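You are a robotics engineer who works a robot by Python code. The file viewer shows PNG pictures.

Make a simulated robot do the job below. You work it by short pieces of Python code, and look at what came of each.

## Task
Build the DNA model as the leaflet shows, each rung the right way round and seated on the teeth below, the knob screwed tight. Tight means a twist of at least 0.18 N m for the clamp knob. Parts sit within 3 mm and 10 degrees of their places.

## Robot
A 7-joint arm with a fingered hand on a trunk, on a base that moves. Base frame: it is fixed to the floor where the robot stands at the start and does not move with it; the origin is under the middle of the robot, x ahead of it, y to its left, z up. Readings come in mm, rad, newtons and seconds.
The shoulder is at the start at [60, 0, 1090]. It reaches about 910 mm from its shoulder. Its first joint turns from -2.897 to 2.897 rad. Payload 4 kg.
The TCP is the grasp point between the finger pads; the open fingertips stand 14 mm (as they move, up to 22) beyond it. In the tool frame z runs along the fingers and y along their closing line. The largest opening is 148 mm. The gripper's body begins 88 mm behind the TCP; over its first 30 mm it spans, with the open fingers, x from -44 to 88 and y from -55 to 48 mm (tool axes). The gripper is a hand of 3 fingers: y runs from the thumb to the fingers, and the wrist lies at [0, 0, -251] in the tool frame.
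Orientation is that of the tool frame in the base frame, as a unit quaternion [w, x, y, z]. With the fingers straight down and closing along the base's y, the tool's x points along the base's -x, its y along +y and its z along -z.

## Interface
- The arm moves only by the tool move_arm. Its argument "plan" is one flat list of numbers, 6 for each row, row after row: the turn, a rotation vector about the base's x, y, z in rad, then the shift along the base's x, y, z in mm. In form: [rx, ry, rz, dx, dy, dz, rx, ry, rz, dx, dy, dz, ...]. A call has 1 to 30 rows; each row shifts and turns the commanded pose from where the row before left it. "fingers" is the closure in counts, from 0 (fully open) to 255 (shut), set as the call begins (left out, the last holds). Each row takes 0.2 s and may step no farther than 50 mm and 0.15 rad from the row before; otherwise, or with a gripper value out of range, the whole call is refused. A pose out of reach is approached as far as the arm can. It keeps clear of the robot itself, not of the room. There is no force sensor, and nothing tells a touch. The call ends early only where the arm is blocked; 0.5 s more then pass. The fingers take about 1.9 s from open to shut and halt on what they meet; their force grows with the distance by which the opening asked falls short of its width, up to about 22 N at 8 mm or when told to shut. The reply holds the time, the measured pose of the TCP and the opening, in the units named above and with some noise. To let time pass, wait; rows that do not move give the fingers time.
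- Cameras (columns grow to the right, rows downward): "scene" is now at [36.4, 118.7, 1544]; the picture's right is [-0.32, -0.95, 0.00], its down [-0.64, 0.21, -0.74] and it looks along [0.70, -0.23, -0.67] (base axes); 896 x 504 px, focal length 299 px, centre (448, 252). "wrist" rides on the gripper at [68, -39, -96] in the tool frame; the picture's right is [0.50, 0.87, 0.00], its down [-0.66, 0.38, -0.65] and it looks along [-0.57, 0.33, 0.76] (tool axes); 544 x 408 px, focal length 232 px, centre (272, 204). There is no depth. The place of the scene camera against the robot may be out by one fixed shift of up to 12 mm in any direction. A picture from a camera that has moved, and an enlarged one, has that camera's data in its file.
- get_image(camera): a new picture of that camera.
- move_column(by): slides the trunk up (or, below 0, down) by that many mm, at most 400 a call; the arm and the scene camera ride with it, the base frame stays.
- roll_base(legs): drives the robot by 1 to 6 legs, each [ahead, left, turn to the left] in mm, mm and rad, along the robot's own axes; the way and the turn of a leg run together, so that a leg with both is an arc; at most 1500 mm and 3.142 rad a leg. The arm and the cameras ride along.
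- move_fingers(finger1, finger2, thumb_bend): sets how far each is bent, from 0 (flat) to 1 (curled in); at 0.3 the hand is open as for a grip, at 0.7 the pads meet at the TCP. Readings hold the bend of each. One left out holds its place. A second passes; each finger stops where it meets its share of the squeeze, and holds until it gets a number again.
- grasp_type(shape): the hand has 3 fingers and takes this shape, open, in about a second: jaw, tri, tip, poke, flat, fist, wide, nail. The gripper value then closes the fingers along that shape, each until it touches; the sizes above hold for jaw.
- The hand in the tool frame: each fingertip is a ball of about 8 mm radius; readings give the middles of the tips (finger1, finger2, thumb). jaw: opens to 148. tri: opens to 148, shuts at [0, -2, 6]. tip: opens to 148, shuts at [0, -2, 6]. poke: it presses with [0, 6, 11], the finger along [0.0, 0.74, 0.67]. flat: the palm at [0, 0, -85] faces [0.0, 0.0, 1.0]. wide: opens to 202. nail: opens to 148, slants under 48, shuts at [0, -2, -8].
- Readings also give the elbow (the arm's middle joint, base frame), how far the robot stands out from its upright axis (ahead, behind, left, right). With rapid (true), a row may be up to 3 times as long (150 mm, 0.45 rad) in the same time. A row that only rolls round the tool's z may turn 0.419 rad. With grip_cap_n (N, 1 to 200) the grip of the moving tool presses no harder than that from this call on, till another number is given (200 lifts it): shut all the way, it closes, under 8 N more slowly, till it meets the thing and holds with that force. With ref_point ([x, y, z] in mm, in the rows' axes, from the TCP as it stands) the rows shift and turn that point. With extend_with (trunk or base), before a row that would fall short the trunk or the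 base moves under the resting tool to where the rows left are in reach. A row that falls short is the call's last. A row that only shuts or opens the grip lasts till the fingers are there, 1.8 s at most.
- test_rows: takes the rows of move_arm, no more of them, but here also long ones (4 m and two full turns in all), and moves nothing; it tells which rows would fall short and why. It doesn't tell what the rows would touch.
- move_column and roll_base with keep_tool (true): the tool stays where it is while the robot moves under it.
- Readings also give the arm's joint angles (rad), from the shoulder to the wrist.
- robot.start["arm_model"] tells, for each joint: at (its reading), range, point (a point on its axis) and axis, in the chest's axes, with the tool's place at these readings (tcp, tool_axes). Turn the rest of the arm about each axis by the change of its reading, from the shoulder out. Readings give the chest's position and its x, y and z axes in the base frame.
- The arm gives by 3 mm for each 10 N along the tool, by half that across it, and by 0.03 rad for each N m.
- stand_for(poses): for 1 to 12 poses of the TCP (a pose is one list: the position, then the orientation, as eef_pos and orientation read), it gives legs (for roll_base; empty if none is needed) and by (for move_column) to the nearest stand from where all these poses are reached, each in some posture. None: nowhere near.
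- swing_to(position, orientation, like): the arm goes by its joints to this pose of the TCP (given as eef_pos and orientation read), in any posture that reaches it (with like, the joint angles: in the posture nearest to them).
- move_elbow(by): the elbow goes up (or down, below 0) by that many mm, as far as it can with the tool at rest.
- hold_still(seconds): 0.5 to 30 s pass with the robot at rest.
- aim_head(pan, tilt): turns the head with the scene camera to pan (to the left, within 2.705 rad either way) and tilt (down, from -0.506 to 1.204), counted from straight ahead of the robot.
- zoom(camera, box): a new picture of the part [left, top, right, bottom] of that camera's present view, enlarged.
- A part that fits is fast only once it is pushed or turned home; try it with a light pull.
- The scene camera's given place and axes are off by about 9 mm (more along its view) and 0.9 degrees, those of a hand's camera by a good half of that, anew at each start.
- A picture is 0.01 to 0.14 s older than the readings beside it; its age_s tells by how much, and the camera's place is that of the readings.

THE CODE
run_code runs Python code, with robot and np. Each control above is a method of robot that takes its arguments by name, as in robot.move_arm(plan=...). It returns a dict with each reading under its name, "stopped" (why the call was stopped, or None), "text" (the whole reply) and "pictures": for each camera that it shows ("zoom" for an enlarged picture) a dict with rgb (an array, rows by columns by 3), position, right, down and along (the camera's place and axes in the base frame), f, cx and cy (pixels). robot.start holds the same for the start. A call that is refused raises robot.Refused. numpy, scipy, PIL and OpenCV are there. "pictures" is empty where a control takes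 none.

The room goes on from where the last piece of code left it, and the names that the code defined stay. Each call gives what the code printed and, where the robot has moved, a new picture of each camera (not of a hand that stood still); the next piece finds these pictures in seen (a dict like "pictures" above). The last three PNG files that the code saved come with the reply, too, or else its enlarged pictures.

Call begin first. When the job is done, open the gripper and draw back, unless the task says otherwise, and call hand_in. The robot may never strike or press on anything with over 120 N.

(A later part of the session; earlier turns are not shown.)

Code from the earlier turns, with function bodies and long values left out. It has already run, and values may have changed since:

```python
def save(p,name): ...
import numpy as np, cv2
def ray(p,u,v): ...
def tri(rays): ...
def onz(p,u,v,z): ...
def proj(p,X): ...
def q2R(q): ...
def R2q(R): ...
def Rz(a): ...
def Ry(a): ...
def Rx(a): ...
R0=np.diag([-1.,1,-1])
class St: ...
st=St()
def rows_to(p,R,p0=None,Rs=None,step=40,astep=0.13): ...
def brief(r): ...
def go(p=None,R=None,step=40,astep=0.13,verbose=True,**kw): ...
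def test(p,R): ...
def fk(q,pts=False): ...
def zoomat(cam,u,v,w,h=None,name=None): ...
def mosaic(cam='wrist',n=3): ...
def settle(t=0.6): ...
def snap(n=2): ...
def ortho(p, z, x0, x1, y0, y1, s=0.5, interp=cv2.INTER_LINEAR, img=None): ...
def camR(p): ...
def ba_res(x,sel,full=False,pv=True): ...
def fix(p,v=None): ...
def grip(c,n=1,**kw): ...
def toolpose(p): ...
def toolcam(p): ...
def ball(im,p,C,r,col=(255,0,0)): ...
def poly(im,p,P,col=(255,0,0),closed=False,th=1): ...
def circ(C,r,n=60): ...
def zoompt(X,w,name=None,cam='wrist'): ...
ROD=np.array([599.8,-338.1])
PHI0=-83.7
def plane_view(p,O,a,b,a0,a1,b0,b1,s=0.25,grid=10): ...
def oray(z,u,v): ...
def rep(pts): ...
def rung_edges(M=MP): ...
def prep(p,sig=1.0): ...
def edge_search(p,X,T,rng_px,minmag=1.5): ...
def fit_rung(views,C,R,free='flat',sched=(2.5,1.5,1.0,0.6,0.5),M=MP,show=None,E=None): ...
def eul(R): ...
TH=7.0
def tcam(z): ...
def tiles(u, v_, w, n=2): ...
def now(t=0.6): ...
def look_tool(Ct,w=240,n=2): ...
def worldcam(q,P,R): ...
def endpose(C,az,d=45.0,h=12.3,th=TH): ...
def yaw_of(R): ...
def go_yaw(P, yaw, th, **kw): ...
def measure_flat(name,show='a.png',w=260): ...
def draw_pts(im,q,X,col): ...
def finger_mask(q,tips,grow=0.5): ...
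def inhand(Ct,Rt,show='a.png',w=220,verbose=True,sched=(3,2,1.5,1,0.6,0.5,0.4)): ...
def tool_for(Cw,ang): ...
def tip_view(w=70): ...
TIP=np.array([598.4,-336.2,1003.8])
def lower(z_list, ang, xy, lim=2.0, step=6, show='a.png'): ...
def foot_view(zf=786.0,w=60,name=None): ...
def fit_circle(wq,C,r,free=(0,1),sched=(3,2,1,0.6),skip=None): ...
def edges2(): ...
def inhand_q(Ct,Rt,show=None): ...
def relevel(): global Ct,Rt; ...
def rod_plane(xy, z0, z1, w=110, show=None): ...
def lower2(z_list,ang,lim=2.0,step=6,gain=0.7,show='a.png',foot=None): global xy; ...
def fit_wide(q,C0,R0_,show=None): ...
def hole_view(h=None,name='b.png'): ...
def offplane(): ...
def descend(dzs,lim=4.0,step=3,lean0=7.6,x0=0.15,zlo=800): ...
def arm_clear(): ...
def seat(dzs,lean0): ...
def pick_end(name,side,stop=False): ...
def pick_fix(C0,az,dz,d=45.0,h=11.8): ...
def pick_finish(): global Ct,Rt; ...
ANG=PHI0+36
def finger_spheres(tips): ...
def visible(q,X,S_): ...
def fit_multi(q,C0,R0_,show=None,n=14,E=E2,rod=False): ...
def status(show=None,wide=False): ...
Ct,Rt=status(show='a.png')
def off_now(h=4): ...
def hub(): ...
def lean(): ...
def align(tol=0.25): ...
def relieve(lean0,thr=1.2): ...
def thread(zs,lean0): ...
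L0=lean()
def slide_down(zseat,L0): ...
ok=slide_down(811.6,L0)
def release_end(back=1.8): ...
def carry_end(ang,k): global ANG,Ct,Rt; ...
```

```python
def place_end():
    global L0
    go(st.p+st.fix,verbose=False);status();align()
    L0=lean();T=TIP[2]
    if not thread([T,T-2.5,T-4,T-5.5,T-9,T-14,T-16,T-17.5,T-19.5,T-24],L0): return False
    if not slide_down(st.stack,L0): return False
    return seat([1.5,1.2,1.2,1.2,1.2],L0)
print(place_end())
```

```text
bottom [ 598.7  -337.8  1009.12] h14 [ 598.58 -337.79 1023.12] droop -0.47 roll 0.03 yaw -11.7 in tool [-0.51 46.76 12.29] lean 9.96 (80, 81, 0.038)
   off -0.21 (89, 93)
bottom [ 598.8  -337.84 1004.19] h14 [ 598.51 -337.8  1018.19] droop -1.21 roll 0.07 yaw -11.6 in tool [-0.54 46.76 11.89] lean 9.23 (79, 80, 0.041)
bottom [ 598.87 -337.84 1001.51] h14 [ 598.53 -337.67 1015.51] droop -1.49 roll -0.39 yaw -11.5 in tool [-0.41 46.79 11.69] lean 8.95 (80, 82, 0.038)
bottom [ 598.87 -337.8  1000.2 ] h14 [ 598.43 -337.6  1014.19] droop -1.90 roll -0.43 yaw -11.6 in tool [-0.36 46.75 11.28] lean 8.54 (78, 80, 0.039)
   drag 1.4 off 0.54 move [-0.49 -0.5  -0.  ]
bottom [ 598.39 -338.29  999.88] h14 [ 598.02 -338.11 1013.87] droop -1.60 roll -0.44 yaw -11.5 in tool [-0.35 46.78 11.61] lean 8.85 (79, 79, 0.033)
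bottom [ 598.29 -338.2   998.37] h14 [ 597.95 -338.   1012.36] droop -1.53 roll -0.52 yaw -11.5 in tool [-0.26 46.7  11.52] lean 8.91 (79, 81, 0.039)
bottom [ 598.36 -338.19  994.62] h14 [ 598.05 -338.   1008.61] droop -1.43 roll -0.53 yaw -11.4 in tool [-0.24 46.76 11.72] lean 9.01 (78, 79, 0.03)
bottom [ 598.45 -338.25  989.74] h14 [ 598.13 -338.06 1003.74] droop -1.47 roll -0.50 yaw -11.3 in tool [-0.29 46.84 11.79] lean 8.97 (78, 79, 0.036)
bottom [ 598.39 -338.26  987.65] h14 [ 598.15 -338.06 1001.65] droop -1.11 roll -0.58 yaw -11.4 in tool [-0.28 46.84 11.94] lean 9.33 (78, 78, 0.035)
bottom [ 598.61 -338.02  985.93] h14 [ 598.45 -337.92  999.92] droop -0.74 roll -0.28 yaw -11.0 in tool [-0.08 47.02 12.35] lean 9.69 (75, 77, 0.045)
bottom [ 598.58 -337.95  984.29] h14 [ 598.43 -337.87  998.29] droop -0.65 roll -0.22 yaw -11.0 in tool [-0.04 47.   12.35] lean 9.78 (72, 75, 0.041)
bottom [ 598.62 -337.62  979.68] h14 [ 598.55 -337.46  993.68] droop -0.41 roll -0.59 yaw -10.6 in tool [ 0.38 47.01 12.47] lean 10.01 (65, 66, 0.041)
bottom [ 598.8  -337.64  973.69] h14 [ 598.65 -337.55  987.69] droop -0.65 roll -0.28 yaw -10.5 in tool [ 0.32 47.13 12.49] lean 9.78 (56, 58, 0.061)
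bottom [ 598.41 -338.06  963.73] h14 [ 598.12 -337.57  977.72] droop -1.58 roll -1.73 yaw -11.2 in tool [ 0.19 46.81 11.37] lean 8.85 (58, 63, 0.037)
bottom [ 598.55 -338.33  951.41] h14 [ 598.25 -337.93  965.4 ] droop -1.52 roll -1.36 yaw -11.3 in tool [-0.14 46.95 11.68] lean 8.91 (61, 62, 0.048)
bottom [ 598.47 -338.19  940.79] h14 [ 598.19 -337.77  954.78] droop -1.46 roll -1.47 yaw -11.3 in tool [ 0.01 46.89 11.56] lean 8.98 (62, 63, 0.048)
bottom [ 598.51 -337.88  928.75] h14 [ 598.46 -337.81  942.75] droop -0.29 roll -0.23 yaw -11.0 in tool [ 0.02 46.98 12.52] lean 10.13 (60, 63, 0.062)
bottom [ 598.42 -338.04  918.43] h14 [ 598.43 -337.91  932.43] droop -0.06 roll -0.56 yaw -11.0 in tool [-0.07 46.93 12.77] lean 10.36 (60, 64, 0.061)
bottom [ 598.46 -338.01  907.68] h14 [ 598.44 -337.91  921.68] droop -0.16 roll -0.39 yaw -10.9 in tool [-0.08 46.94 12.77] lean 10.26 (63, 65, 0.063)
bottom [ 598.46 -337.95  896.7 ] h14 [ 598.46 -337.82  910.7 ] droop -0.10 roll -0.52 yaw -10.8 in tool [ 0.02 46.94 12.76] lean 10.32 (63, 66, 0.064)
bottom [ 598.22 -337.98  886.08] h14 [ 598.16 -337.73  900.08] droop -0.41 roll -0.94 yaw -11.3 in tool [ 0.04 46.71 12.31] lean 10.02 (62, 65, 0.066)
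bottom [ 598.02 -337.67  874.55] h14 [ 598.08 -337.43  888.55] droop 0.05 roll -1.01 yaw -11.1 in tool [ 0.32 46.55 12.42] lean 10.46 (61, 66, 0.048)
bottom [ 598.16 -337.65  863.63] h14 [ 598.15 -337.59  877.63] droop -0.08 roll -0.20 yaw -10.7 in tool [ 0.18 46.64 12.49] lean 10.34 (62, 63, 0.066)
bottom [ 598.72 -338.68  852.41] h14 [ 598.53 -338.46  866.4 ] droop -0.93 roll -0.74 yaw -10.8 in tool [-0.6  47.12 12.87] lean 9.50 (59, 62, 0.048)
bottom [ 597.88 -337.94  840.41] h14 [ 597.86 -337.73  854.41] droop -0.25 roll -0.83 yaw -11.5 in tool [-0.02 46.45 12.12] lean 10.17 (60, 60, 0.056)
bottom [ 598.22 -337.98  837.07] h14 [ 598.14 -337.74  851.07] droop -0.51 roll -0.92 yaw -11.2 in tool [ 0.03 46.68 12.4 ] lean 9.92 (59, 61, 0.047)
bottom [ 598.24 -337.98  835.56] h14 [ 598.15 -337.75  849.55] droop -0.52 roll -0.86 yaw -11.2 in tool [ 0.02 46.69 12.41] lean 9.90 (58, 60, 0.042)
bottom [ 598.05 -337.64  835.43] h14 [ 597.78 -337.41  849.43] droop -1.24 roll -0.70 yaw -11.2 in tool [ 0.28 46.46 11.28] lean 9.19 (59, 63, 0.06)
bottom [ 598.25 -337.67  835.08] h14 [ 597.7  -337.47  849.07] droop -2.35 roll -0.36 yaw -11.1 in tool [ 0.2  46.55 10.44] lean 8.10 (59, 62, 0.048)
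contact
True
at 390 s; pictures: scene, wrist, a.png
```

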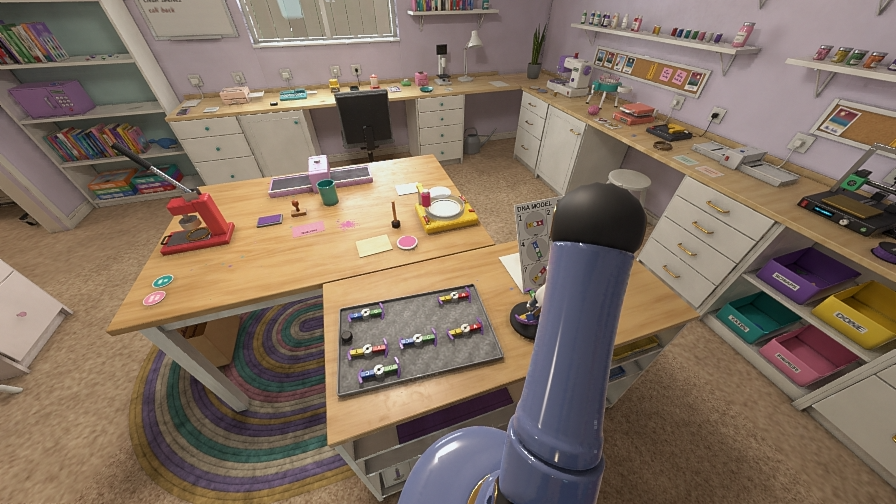

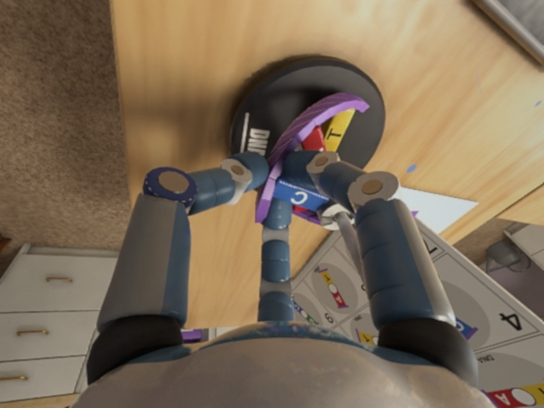

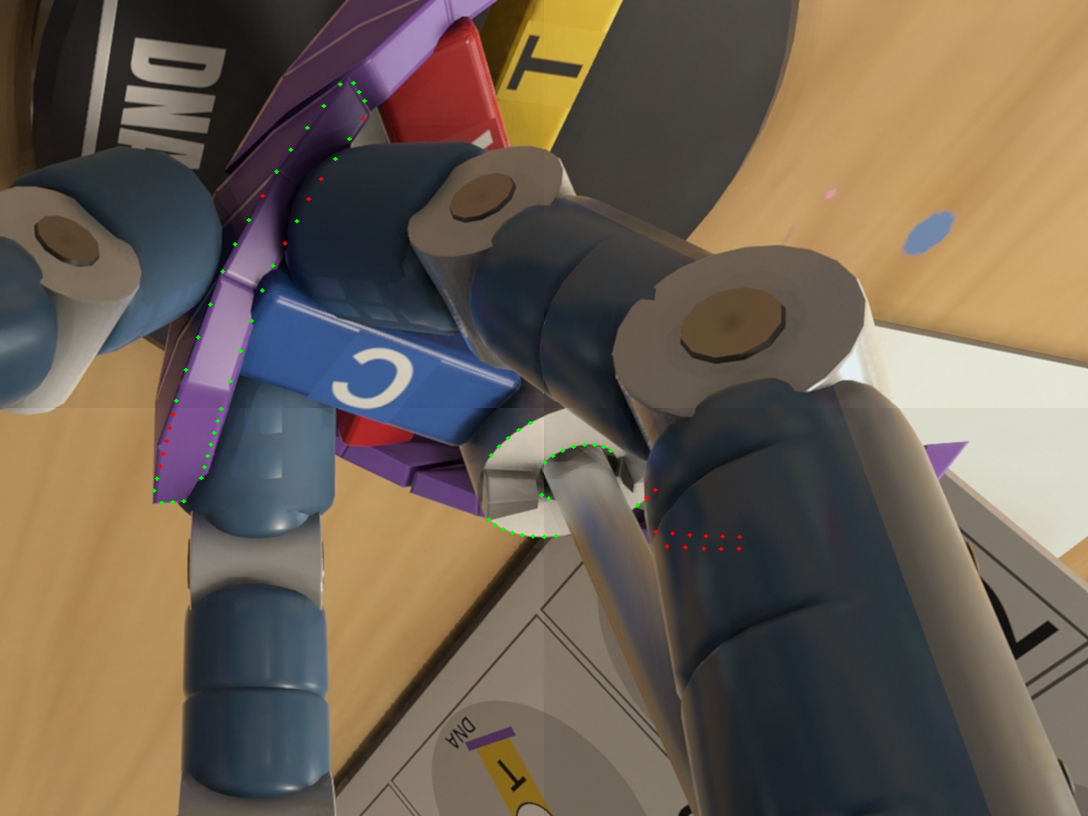

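```python
release_end();st.rod_up=0
go([560,-150,1050],Rz(yaw_of(st.R))@Rx(TH)@R0,verbose=False)
pick_end('NL','right')
z=zoompt(np.r_[ROD,830],90,name='b.png',cam='scene')
```

```text
bottom [ 598.06 -337.63  834.68] h14 [ 598.11 -337.73  848.68] droop 0.25 roll 0.36 yaw -11.4 in tool [ 0.04 46.59 12.67] lean 10.67 (76, 78, 0.052)
rung at [580.29 133.81 764.69] az 265.4 tilt [0.29 0.38] (88, 91, 0.062) off [-2.71 -0.94  2.35] elbow [425.9, -5.9, 1321.5]
at 404 s; pictures: scene, wrist, a.png, b.png
```

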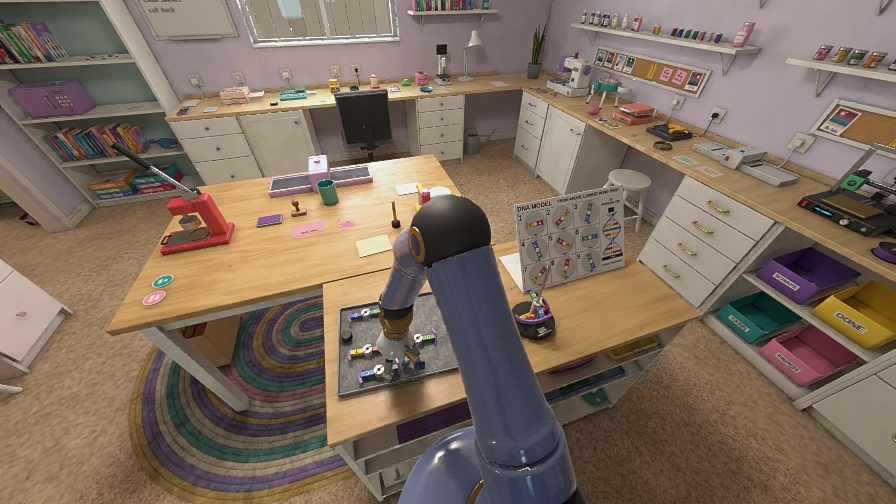

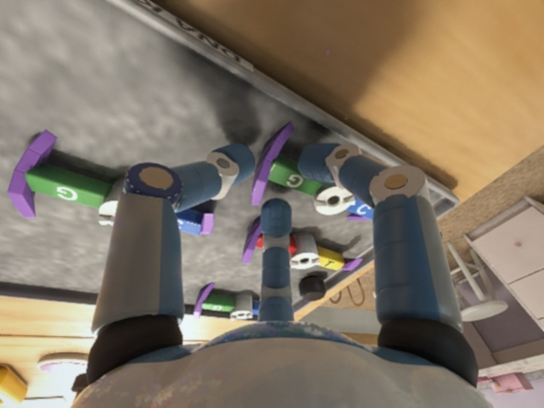

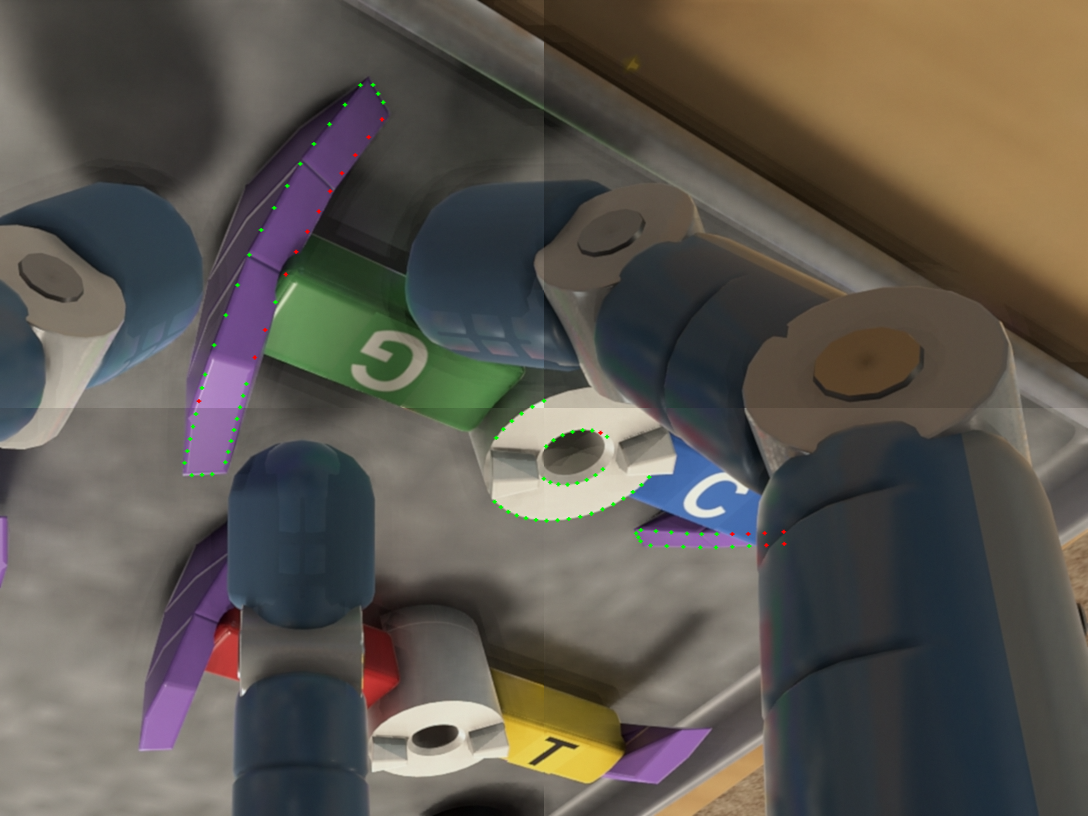

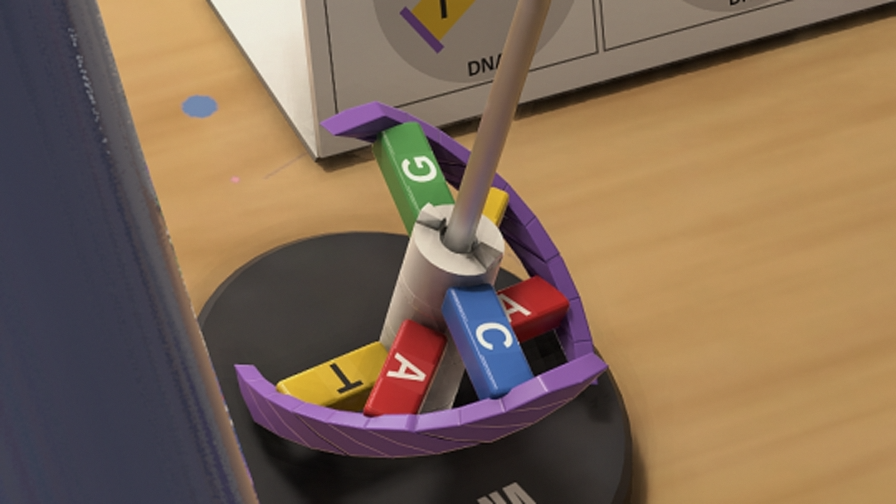

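```python
P,R=endpose(st.C,st.az,45,11.8);go(P+[0,0,12],R,verbose=False)
pick_finish()
carry_end(PHI0+108,4)
```

```text
rung at [580.12 133.32 764.74] az 265.6 tilt [0.09 0.44] (88, 92, 0.049) off [-0.01 -0.5   2.05] elbow [426.2, -7.0, 1323.2]
rung at [580.82 133.47 765.25] az 265.3 tilt [0.04 0.39] (99, 99, 0.048) off [0.48 0.17 0.52] elbow [427.3, -7.4, 1316.7]
rung at [580.57 134.12 763.84] az 265.6 tilt [-0.03  0.24] (100, 100, 0.045) off [-0.03  0.63 -1.41] elbow [431.6, -6.8, 1316.4]
rung at [580.74 134.01 762.62] az 265.4 tilt [-0.03 -0.01] (95, 97, 0.049) off [ 0.03 -0.1  -1.22] elbow [429.9, -4.1, 1316.0]
opening 15.0
bottom [580.03 134.76 764.02] h14 [580.05 134.7  778.02] droop -0.23 roll 0.12 yaw 84.4 in tool [ 0.56 45.49  9.19] lean 6.76 (80, 84, 0.049)
bottom [579.75 134.99 792.87] h14 [579.93 135.16 806.87] droop 0.77 roll 0.64 yaw 84.6 in tool [ 0.72 45.79 10.39] lean 7.73 (84, 87, 0.043)
elbow [311.5, -137.2, 1382.0] j [0.656, 0.426, -0.169, 1.524, 0.218, 1.154, -1.337]
bottom [ 599.79 -337.81 1033.26] h14 [ 599.96 -337.63 1047.26] droop 0.95 roll -0.41 yaw 24.2 in tool [ 0.66 47.18 11.12] lean 8.68 (77, 82, 0.048)
bottom [ 598.93 -338.28 1008.56] h14 [ 598.9  -338.26 1022.56] droop -0.09 roll -0.12 yaw 24.5 in tool [ 0.48 47.38 11.39] lean 8.60 (78, 82, 0.044)
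off 0.3130089268447635 (85, 87) foot [ 596.444 -338.954  857.2  ] (46, 46) along view 2.3686588618491706
at 420 s; pictures: scene, wrist, a.png, b.png
```

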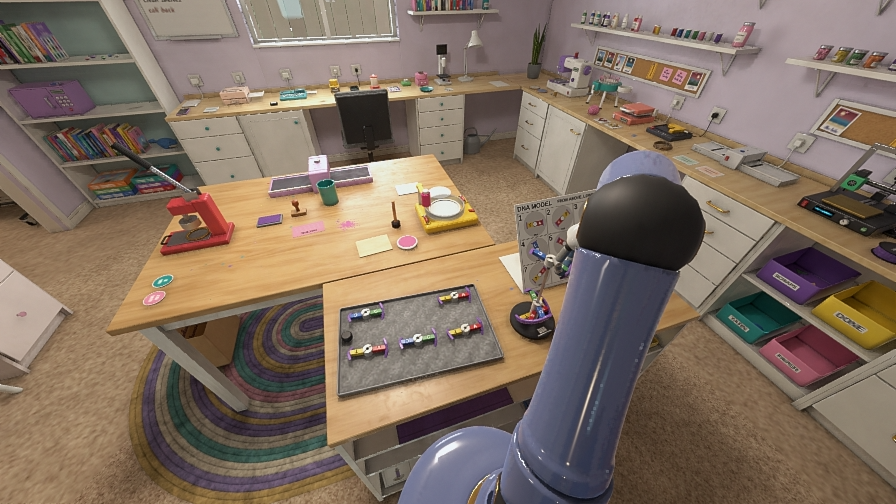

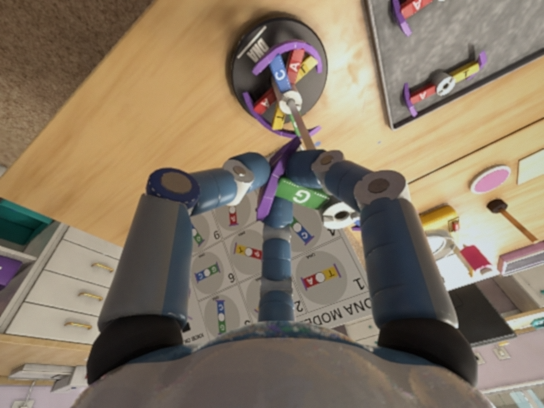

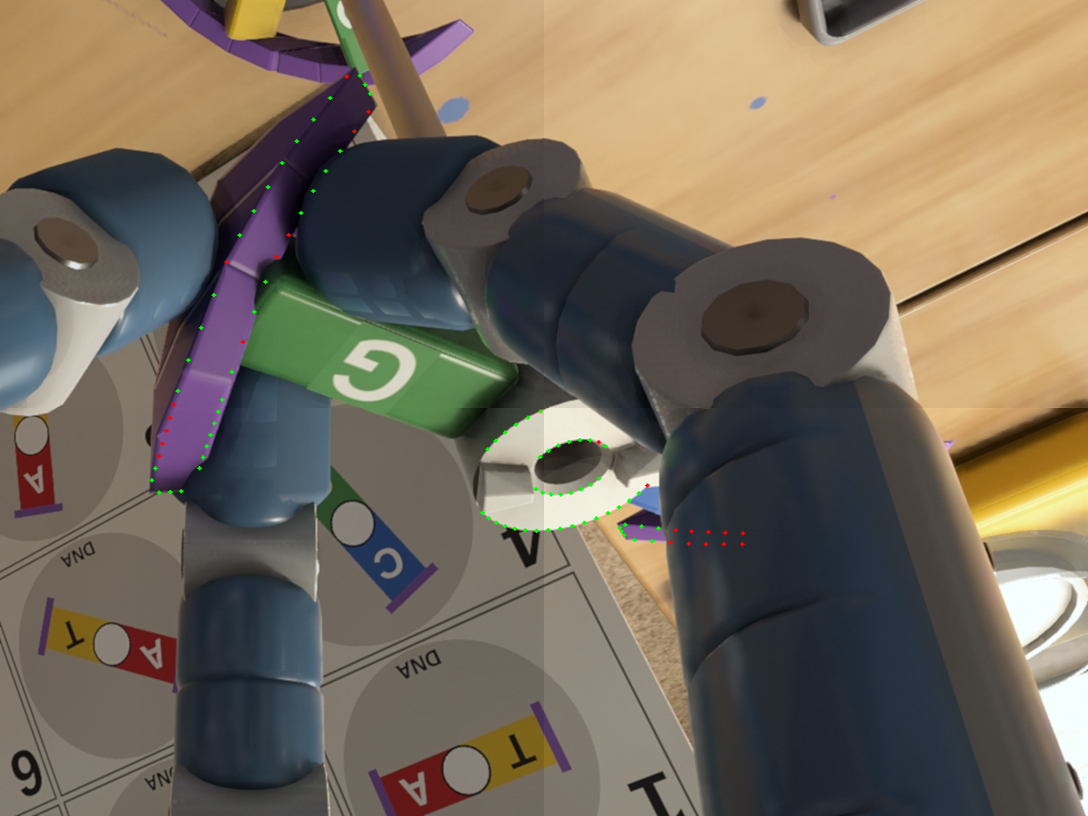

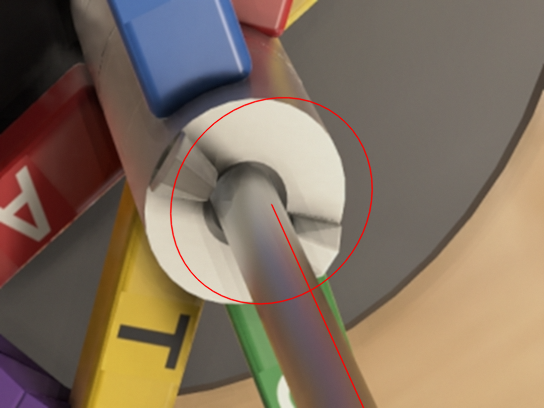

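```python
n=st.n*[1,1,0];v=np.array([-n[1],n[0],0]);st.fix=st.fix+v*0.4;print(st.fix);st.vsign=-1
print(place_end())
```

```text
[-1.847 -0.063  0.   ]
bottom [ 597.03 -338.32 1009.02] h14 [ 596.87 -338.36 1023.02] droop -0.67 roll -0.12 yaw 24.5 in tool [ 0.53 47.27 10.91] lean 8.02 (78, 81, 0.048)
   off 0.48 (86, 87)
bottom [ 596.94 -338.8  1009.04] h14 [ 596.79 -338.83 1023.04] droop -0.64 roll -0.13 yaw 24.5 in tool [ 0.53 47.27 10.9 ] lean 8.05 (78, 81, 0.044)
   off -0.52 (83, 88)
bottom [ 597.1  -338.39 1009.05] h14 [ 596.96 -338.45 1023.05] droop -0.65 roll -0.01 yaw 24.3 in tool [ 0.37 47.3  10.88] lean 8.04 (76, 80, 0.041)
   off 0.05 (86, 87)
bottom [ 597.21 -338.38 1003.73] h14 [ 597.05 -338.46 1017.73] droop -0.73 roll 0.01 yaw 24.4 in tool [ 0.32 47.37 10.96] lean 7.96 (77, 83, 0.047)
bottom [ 597.12 -338.36 1001.36] h14 [ 596.96 -338.42 1015.36] droop -0.69 roll -0.02 yaw 24.4 in tool [ 0.39 47.32 10.89] lean 8.00 (80, 83, 0.042)
bottom [ 597.11 -338.35  999.8 ] h14 [ 596.96 -338.42 1013.8 ] droop -0.69 roll -0.02 yaw 24.4 in tool [ 0.4  47.31 10.89] lean 8.00 (79, 80, 0.045)
bottom [ 597.1  -338.37  998.24] h14 [ 596.98 -338.45 1012.24] droop -0.59 roll 0.12 yaw 24.3 in tool [ 0.35 47.31 10.96] lean 8.09 (79, 80, 0.045)
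bottom [ 597.3 -338.5  994.4] h14 [ 597.32 -338.71 1008.4 ] droop -0.26 roll 0.81 yaw 24.2 in tool [-0.02 47.45 11.38] lean 8.41 (79, 82, 0.044)
bottom [ 597.37 -338.62  990.19] h14 [ 597.29 -338.95 1004.18] droop -0.84 roll 1.10 yaw 24.0 in tool [-0.23 47.37 10.99] lean 7.81 (78, 82, 0.043)
bottom [ 597.27 -338.24  989.12] h14 [ 596.88 -338.73 1003.1 ] droop -2.25 roll 1.18 yaw 24.0 in tool [ 0.15 47.3   9.65] lean 6.42 (81, 83, 0.052)
   drag 1.6 off 0.33 move [-0.69  0.09  0.  ]
bottom [ 596.56 -338.3   989.07] h14 [ 596.19 -338.69 1003.06] droop -2.03 roll 0.83 yaw 24.2 in tool [ 0.1  47.27  9.69] lean 6.65 (82, 84, 0.051)
   drag 1.4 off 0.26 move [ 1.39 -0.19 -0.  ]
bottom [ 597.35 -337.32  989.33] h14 [ 596.96 -338.18 1003.29] droop -2.92 roll 2.56 yaw 24.3 in tool [ 0.99 47.05  9.42] lean 5.72 (83, 85, 0.092)
   drag 2.3 off 0.78 move [-0.12 -0.89  0.  ]
bottom [ 596.82 -337.79  988.71] h14 [ 596.72 -338.51 1002.7 ] droop -1.59 roll 2.49 yaw 24.1 in tool [ 1.55 47.09 10.03] lean 7.04 (81, 86, 0.099)
bottom [ 597.99 -338.57  987.81] h14 [ 597.25 -339.08 1001.78] droop -3.64 roll 0.64 yaw 25.1 in tool [ 0.8  47.55  8.58] lean 5.06 (81, 84, 0.052)
   drag 3.0 off -0.11 move [-0.69  0.09  0.  ]
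bottom [ 597.02 -339.18  985.17] h14 [ 597.07 -339.34  999.17] droop -0.10 roll 0.69 yaw 24.3 in tool [ 0.27 47.46 11.21] lean 8.56 (80, 84, 0.043)
bottom [ 597.27 -339.15  984.44] h14 [ 597.2  -339.39  998.44] droop -0.67 roll 0.79 yaw 24.4 in tool [ 0.18 47.59 11.09] lean 8.00 (75, 78, 0.039)
bottom [ 597.31 -339.22  979.72] h14 [ 597.26 -339.46  993.71] droop -0.57 roll 0.79 yaw 24.2 in tool [ 0.09 47.6  11.18] lean 8.10 (70, 74, 0.043)
bottom [ 597.37 -339.03  973.79] h14 [ 597.26 -339.29  987.79] droop -0.83 roll 0.82 yaw 24.5 in tool [ 0.24 47.68 11.12] lean 7.84 (62, 65, 0.039)
bottom [ 597.29 -338.5   962.8 ] h14 [ 597.14 -338.75  976.79] droop -0.98 roll 0.66 yaw 25.2 in tool [ 0.78 47.81 11.05] lean 7.70 (55, 62, 0.054)
bottom [ 597.22 -338.71  951.68] h14 [ 597.13 -338.94  965.68] droop -0.74 roll 0.69 yaw 24.8 in tool [ 0.61 47.71 11.08] lean 7.94 (61, 62, 0.055)
bottom [ 595.45 -339.    941.54] h14 [ 595.67 -339.11  955.54] droop 0.67 roll 0.80 yaw 23.0 in tool [ 1.08 46.47 10.05] lean 9.30 (61, 64, 0.078)
bottom [ 597.35 -338.83  928.75] h14 [ 597.27 -339.07  942.75] droop -0.71 roll 0.76 yaw 24.8 in tool [ 0.43 47.76 11.23] lean 7.97 (57, 61, 0.068)
bottom [ 596.8  -339.    918.98] h14 [ 596.8  -339.09  932.98] droop -0.17 roll 0.35 yaw 24.5 in tool [ 0.62 47.38 10.9 ] lean 8.51 (61, 61, 0.047)
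bottom [ 597.12 -338.93  907.39] h14 [ 597.11 -339.08  921.39] droop -0.28 roll 0.54 yaw 24.7 in tool [ 0.49 47.61 11.27] lean 8.40 (63, 65, 0.047)
bottom [ 597.21 -338.12  896.75] h14 [ 597.07 -338.26  910.75] droop -0.76 roll 0.26 yaw 25.8 in tool [ 1.25 47.93 11.28] lean 7.93 (60, 63, 0.054)
bottom [ 595.04 -338.67  886.97] h14 [ 595.28 -338.67  900.97] droop 0.92 roll 0.37 yaw 23.1 in tool [ 1.65 46.35  9.76] lean 9.57 (58, 62, 0.095)
bottom [ 596.79 -338.91  873.47] h14 [ 596.89 -338.98  887.47] droop 0.28 roll 0.44 yaw 24.3 in tool [ 0.68 47.47 11.2 ] lean 8.95 (62, 63, 0.051)
bottom [ 596.84 -339.12  861.99] h14 [ 596.93 -339.13  875.99] droop 0.29 roll 0.19 yaw 24.2 in tool [ 0.53 47.4  11.39] lean 8.96 (60, 65, 0.048)
bottom [ 596.53 -338.48  860.25] h14 [ 596.45 -338.48  874.25] droop -0.30 roll -0.10 yaw 25.0 in tool [ 1.31 47.33 10.82] lean 8.38 (62, 65, 0.052)
bottom [ 596.67 -338.55  858.82] h14 [ 596.54 -338.55  872.82] droop -0.49 roll -0.21 yaw 24.9 in tool [ 1.21 47.4  10.76] lean 8.19 (60, 63, 0.061)
bottom [ 596.06 -338.56  858.21] h14 [ 595.92 -338.48  872.21] droop -0.38 roll -0.57 yaw 24.8 in tool [ 1.55 46.96 10.1 ] lean 8.31 (58, 61, 0.043)
bottom [ 596.7  -338.55  856.54] h14 [ 596.58 -338.62  870.54] droop -0.58 roll 0.02 yaw 24.9 in tool [ 1.14 47.42 10.65] lean 8.11 (59, 62, 0.058)
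bottom [ 597.34 -338.46  856.02] h14 [ 596.9  -338.7   870.01] droop -2.05 roll 0.10 yaw 25.3 in tool [ 0.92 47.77 10.02] lean 6.64 (59, 62, 0.059)
bottom [ 596.92 -338.46  855.49] h14 [ 596.48 -338.68  869.48] droop -1.99 roll 0.06 yaw 24.9 in tool [ 1.12 47.51  9.3 ] lean 6.70 (62, 64, 0.044)
False
at 463 s; pictures: scene, wrist, a.png
```

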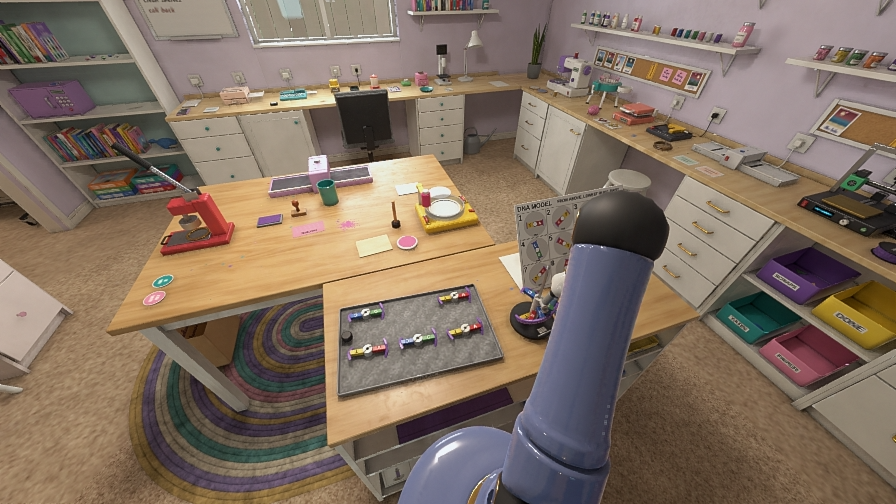

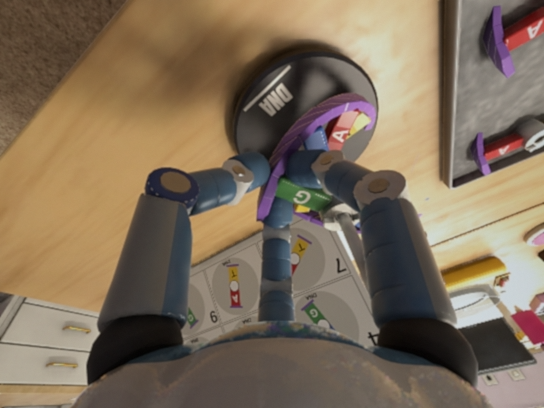

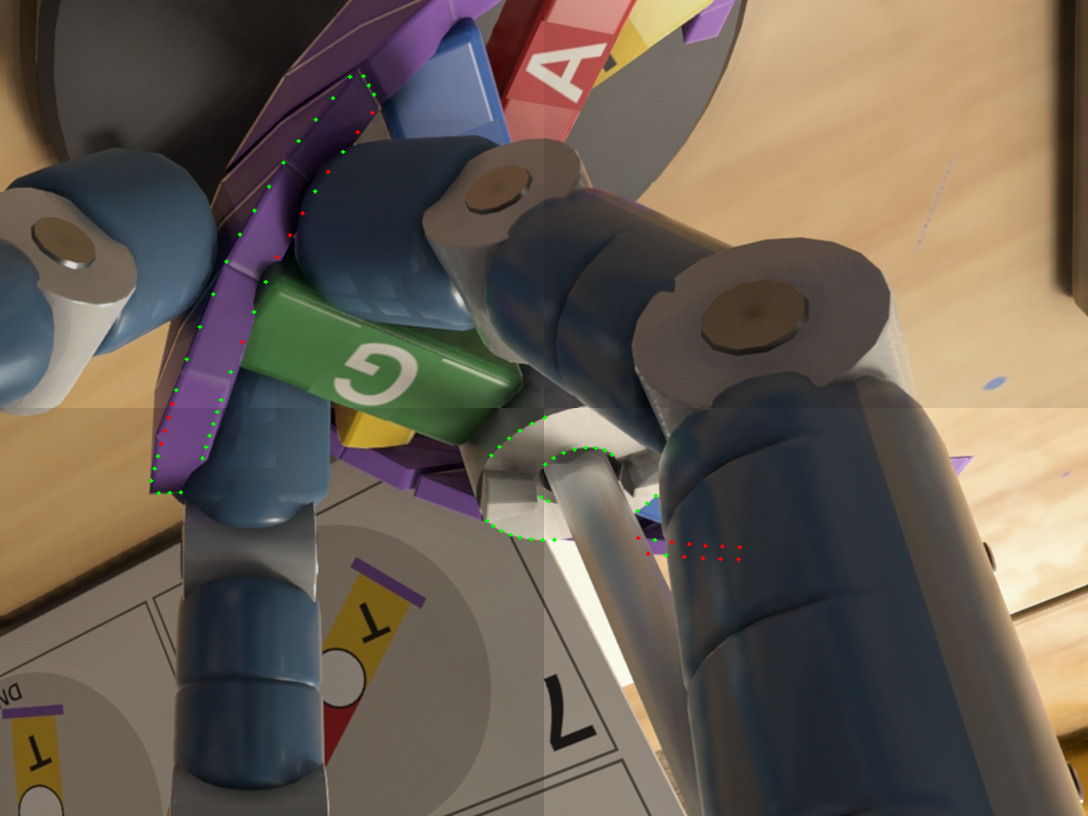

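```python
release_end();st.rod_up=0
go([580,-150,1050],Rz(yaw_of(st.R))@Rx(TH)@R0,verbose=False)
pick_end('FR','left')
z=zoompt(np.r_[ROD,840],100,name='b.png',cam='scene')
```

```text
bottom [ 596.69 -338.67  856.14] h14 [ 596.85 -338.6   870.14] droop 0.70 roll 0.03 yaw 24.8 in tool [ 1.03 47.7  10.49] lean 9.37 (81, 83, 0.052)
rung at [ 755.81 -139.04  764.88] az 83.8 tilt [-0.04 -0.69] (84, 85, 0.046) off [0.23 0.   2.44] elbow [494.8, 4.9, 1209.2]
at 478 s; pictures: scene, wrist, a.png, b.png
```

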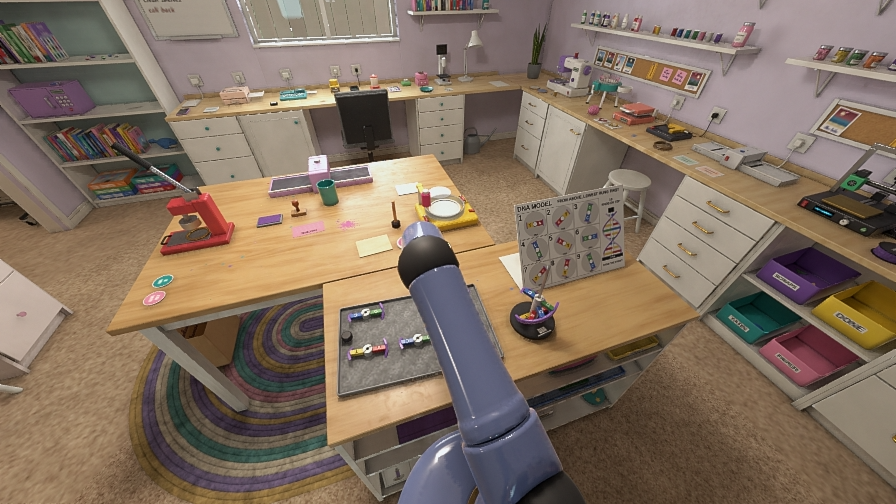

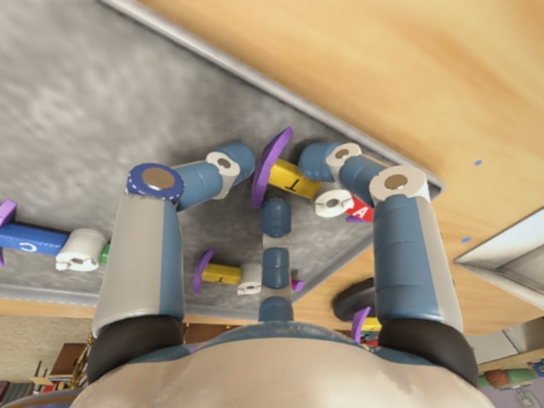

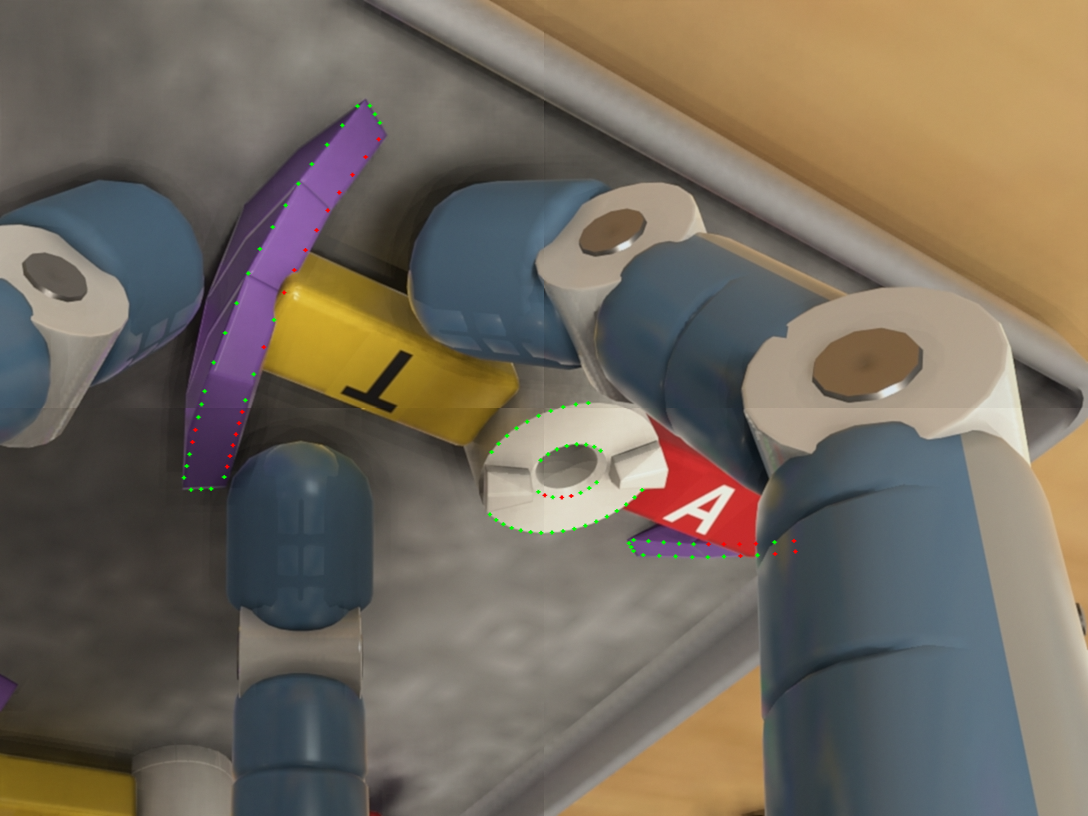

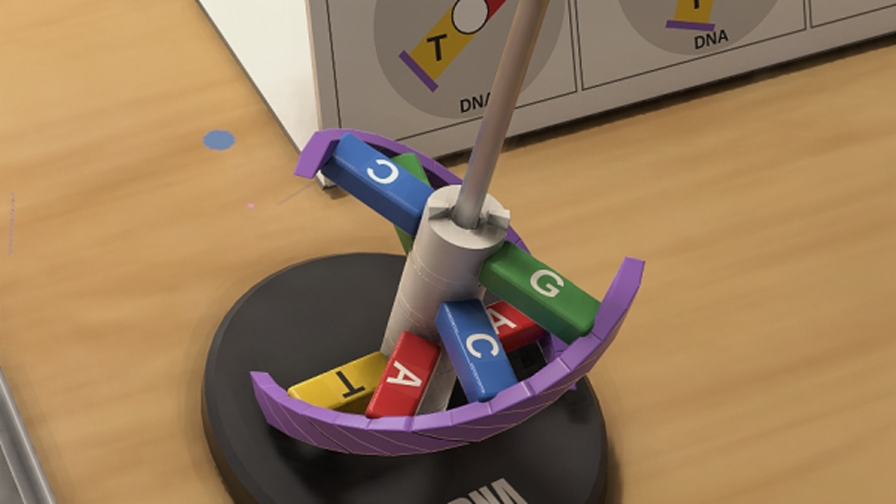

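```python
pick_finish()
carry_end(PHI0+144,5)
```

```text
rung at [ 755.73 -139.05  765.21] az 83.8 tilt [-0.02 -0.69] (80, 82, 0.046) off [ 0.15 -0.01  2.77] elbow [494.8, 4.9, 1209.2]
rung at [ 755.68 -139.24  765.11] az 83.8 tilt [-0.15 -0.61] (86, 88, 0.049) off [-0.04 -0.19 -0.11] elbow [497.3, 5.8, 1205.7]
rung at [ 755.57 -139.23  763.82] az 83.8 tilt [-0.06 -0.4 ] (85, 85, 0.05) off [-0.08  0.01 -1.28] elbow [500.1, 2.8, 1203.7]
rung at [ 755.39 -139.35  762.54] az 83.7 tilt [-0.02 -0.35] (82, 86, 0.046) off [-0.14 -0.13 -1.28] elbow [496.4, 4.5, 1201.2]
opening 15.9
bottom [ 755.5  -139.94  763.71] h14 [ 755.5  -139.93  777.71] droop -0.02 roll -0.01 yaw -97.3 in tool [ 0.01 45.62  9.5 ] lean 6.97 (74, 75, 0.042)
bottom [ 754.43 -141.49  791.89] h14 [ 754.45 -141.51  805.89] droop 0.06 roll -0.11 yaw -97.4 in tool [-0.87 47.07 11.51] lean 7.05 (73, 76, 0.045)
elbow [345.3, -172.6, 1352.0] j [0.695, 0.583, -0.138, 1.26, 0.199, 1.353, -1.936]
bottom [ 597.87 -337.38 1034.21] h14 [ 597.84 -337.19 1048.21] droop 0.60 roll -0.46 yaw 61.0 in tool [ 0.28 47.64 11.17] lean 7.64 (84, 86, 0.04)
bottom [ 598.99 -338.4  1008.61] h14 [ 599.06 -338.34 1022.61] droop 0.37 roll 0.13 yaw 59.8 in tool [-0.19 47.72 11.37] lean 8.00 (82, 86, 0.033)
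off -1.4180663183203435 (78, 83) foot [ 596.838 -338.07   879.6  ] (46, 46) along view 1.7457827019823013
at 497 s; pictures: scene, wrist, a.png, b.png
```

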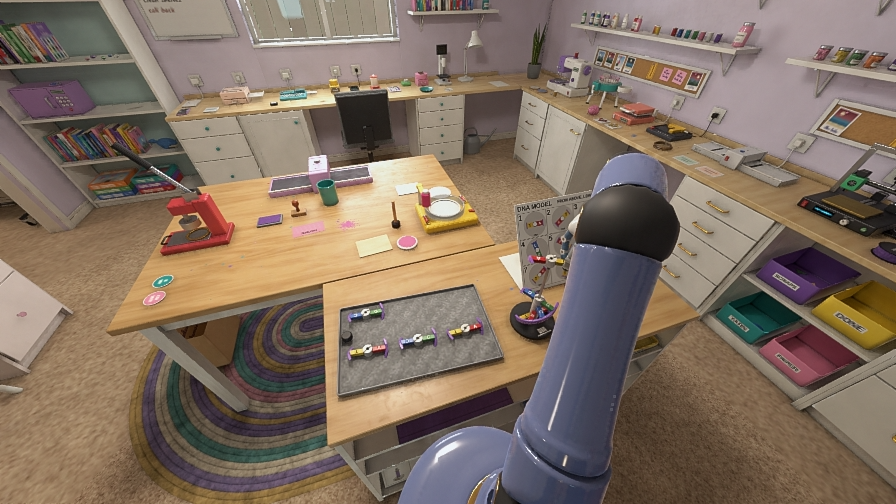

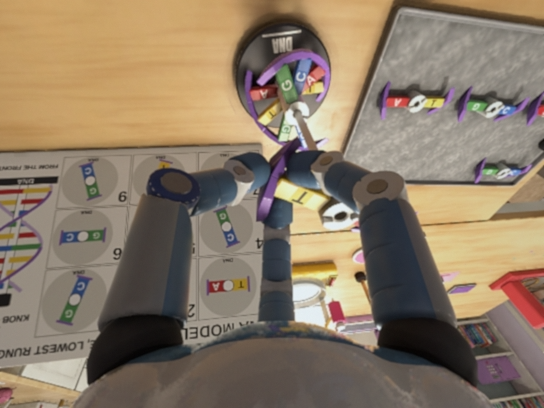

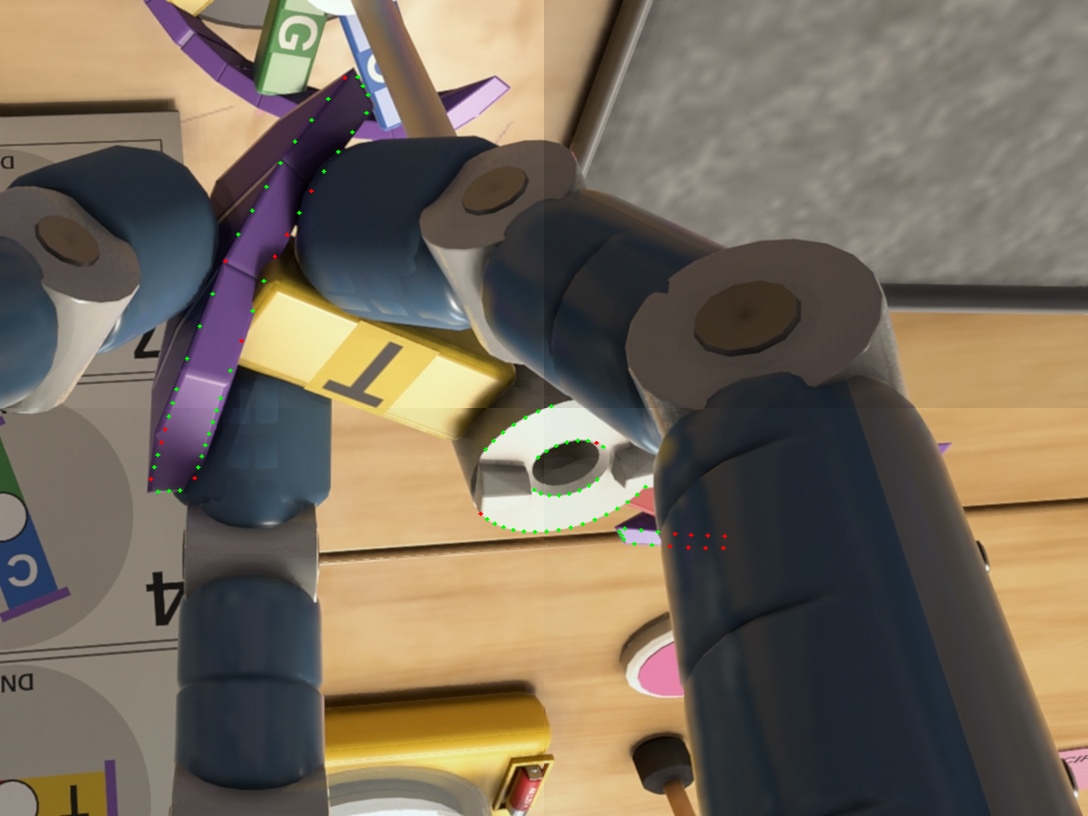

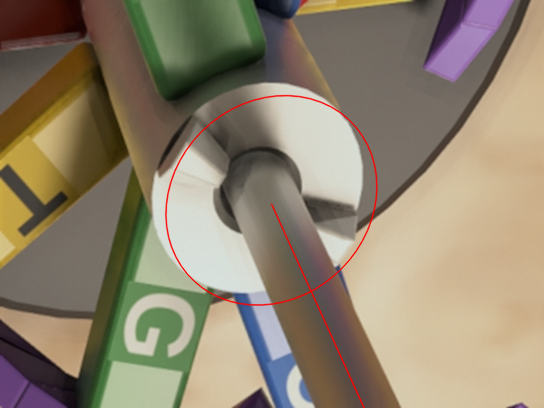

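```python
st.stack=878.3
def seat(dzs,lean0):
    for dz in dzs:
        z0=hub()[2];go(st.p+[0,0,-dz],step=3,verbose=False);C,Rr=status(show='a.png')
        if lean0-lean()>1.3 and hub()[2]<st.stack+2: print('contact');return True
    return False
print(place_end())
```

```text
bottom [ 597.32 -337.65 1008.66] h14 [ 597.39 -337.59 1022.66] droop 0.35 roll 0.13 yaw 59.8 in tool [-0.13 47.68 11.31] lean 7.98 (82, 87, 0.045)
   off 0.72 (75, 82)
bottom [ 597.75 -338.2  1009.16] h14 [ 597.72 -338.35 1023.16] droop -0.60 roll 0.18 yaw 59.8 in tool [-0.18 47.64 10.8 ] lean 7.04 (83, 84, 0.051)
   off 0.71 (74, 82)
bottom [ 597.99 -338.89 1009.54] h14 [ 598.24 -339.32 1023.53] droop -0.99 roll 1.77 yaw 59.9 in tool [-0.52 47.5  10.41] lean 6.64 (80, 84, 0.049)
   off -0.90 (79, 82)
bottom [ 597.77 -338.09 1009.41] h14 [ 598.03 -338.5  1023.4 ] droop -0.91 roll 1.76 yaw 59.8 in tool [-0.69 47.6  10.55] lean 6.71 (78, 82, 0.05)
   off -1.05 (79, 83)
bottom [ 597.2  -337.24 1009.12] h14 [ 597.55 -337.52 1023.12] droop -0.27 roll 1.82 yaw 59.6 in tool [-0.68 47.61 10.84] lean 7.33 (82, 85, 0.049)
bottom [ 597.18 -337.24 1003.79] h14 [ 597.54 -337.51 1017.79] droop -0.23 roll 1.83 yaw 59.7 in tool [-0.66 47.61 10.85] lean 7.38 (80, 84, 0.046)
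bottom [ 596.92 -337.61 1001.53] h14 [ 597.25 -337.73 1015.52] droop 0.27 roll 1.44 yaw 59.4 in tool [-0.52 47.31 10.58] lean 7.88 (80, 84, 0.045)
bottom [ 597.14 -337.4   999.64] h14 [ 597.49 -337.63 1013.64] droop -0.08 roll 1.70 yaw 59.5 in tool [-0.68 47.49 10.76] lean 7.52 (80, 85, 0.062)
bottom [ 597.17 -337.03  999.48] h14 [ 597.26 -337.6  1013.47] droop -1.81 roll 1.48 yaw 59.7 in tool [-0.45 47.56  9.59] lean 5.81 (81, 82, 0.048)
   drag 1.5 off 0.68 move [ 0.4  -0.79 -0.  ]
bottom [ 597.61 -338.21  998.37] h14 [ 597.76 -338.35 1012.37] droop -0.19 roll 0.85 yaw 59.4 in tool [-0.54 47.49 10.68] lean 7.43 (82, 84, 0.048)
bottom [ 597.7  -337.82  994.55] h14 [ 597.87 -338.07 1008.55] droop -0.52 roll 1.10 yaw 59.8 in tool [-0.49 47.76 10.97] lean 7.11 (81, 85, 0.034)
bottom [ 597.51 -337.74  990.15] h14 [ 597.66 -338.08 1004.15] droop -0.88 roll 1.22 yaw 60.0 in tool [-0.31 47.7  10.61] lean 6.75 (81, 82, 0.047)
bottom [ 597.34 -337.89  989.1 ] h14 [ 597.36 -338.44 1003.09] droop -1.91 roll 1.22 yaw 59.5 in tool [-0.21 47.41  9.27] lean 5.72 (78, 82, 0.052)
   drag 1.6 off 0.16 move [-0.62 -0.32  0.  ]
bottom [ 596.68 -338.22  989.1 ] h14 [ 596.71 -338.77 1003.09] droop -1.89 roll 1.26 yaw 59.5 in tool [-0.2  47.39  9.26] lean 5.73 (78, 83, 0.038)
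   drag 1.6 off 0.15 move [ 1.24  0.64 -0.  ]
bottom [ 597.06 -337.17  989.33] h14 [ 597.12 -337.75 1003.32] droop -1.93 roll 1.40 yaw 60.5 in tool [ 0.72 47.35  9.04] lean 5.72 (75, 77, 0.049)
   drag 1.6 off 0.18 move [-1.77 -0.93  0.  ]
bottom [ 596.75 -338.2   987.28] h14 [ 596.95 -338.4  1001.27] droop -0.28 roll 1.12 yaw 59.7 in tool [-0.56 48.09 11.18] lean 7.35 (79, 84, 0.04)
bottom [ 596.48 -338.43  987.09] h14 [ 596.56 -338.67 1001.09] droop -0.65 roll 0.78 yaw 59.6 in tool [-0.35 47.77 10.35] lean 6.98 (79, 84, 0.053)
bottom [ 596.65 -338.07  984.03] h14 [ 596.75 -338.41  998.03] droop -0.98 roll 1.07 yaw 60.0 in tool [-0.39 48.05 10.66] lean 6.65 (82, 84, 0.036)
bottom [ 596.7  -338.61  979.96] h14 [ 596.82 -338.81  993.96] droop -0.44 roll 0.87 yaw 59.2 in tool [-0.65 47.76 10.45] lean 7.18 (75, 79, 0.042)
bottom [ 596.85 -338.3   973.52] h14 [ 597.   -338.55  987.52] droop -0.60 roll 1.06 yaw 59.5 in tool [-0.68 48.01 10.93] lean 7.02 (70, 74, 0.049)
bottom [ 596.09 -339.21  963.94] h14 [ 596.34 -339.24  977.94] droop 0.44 roll 0.93 yaw 57.8 in tool [-0.42 47.23  9.84] lean 8.03 (63, 66, 0.058)
bottom [ 596.19 -338.81  951.47] h14 [ 596.35 -338.86  965.47] droop 0.13 roll 0.65 yaw 59.3 in tool [-0.25 47.49 10.37] lean 7.76 (63, 66, 0.044)
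bottom [ 596.45 -338.59  940.7 ] h14 [ 596.58 -338.67  954.7 ] droop -0.01 roll 0.64 yaw 59.5 in tool [-0.37 47.74 10.67] lean 7.61 (66, 67, 0.055)
bottom [ 596.43 -338.32  929.93] h14 [ 596.53 -338.45  943.93] droop -0.23 roll 0.63 yaw 59.8 in tool [-0.22 47.9  10.73] lean 7.40 (68, 69, 0.052)
bottom [ 596.5  -338.11  918.77] h14 [ 596.63 -338.31  932.77] droop -0.44 roll 0.88 yaw 60.1 in tool [-0.24 48.04 10.94] lean 7.20 (68, 68, 0.067)
bottom [ 596.16 -338.33  908.01] h14 [ 596.36 -338.42  922.01] droop 0.11 roll 0.91 yaw 59.7 in tool [-0.06 47.82 10.86] lean 7.73 (62, 68, 0.066)
bottom [ 596.28 -338.38  897.06] h14 [ 596.46 -338.49  911.06] droop -0.02 roll 0.86 yaw 59.5 in tool [-0.17 47.82 10.76] lean 7.61 (63, 67, 0.058)
bottom [ 596.17 -338.33  883.08] h14 [ 596.38 -338.39  897.08] droop 0.23 roll 0.87 yaw 59.7 in tool [-0.06 47.84 10.99] lean 7.85 (66, 68, 0.067)
bottom [ 596.14 -338.35  880.91] h14 [ 596.3  -338.43  894.91] droop 0.08 roll 0.74 yaw 59.8 in tool [-0.01 47.78 10.87] lean 7.71 (62, 66, 0.068)
bottom [ 595.95 -338.34  879.49] h14 [ 596.16 -338.43  893.49] droop 0.13 roll 0.95 yaw 59.9 in tool [ 0.11 47.73 10.78] lean 7.75 (67, 69, 0.074)
bottom [ 596.24 -338.13  878.93] h14 [ 596.2  -338.36  892.93] droop -0.89 roll 0.33 yaw 59.9 in tool [ 0.12 47.89 10.16] lean 6.75 (63, 68, 0.072)
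bottom [ 596.08 -338.09  878.72] h14 [ 595.95 -338.49  892.71] droop -1.68 roll 0.32 yaw 59.8 in tool [ 0.29 47.79  9.16] lean 5.97 (63, 66, 0.062)
contact
True
at 536 s; pictures: scene, wrist, a.png
```

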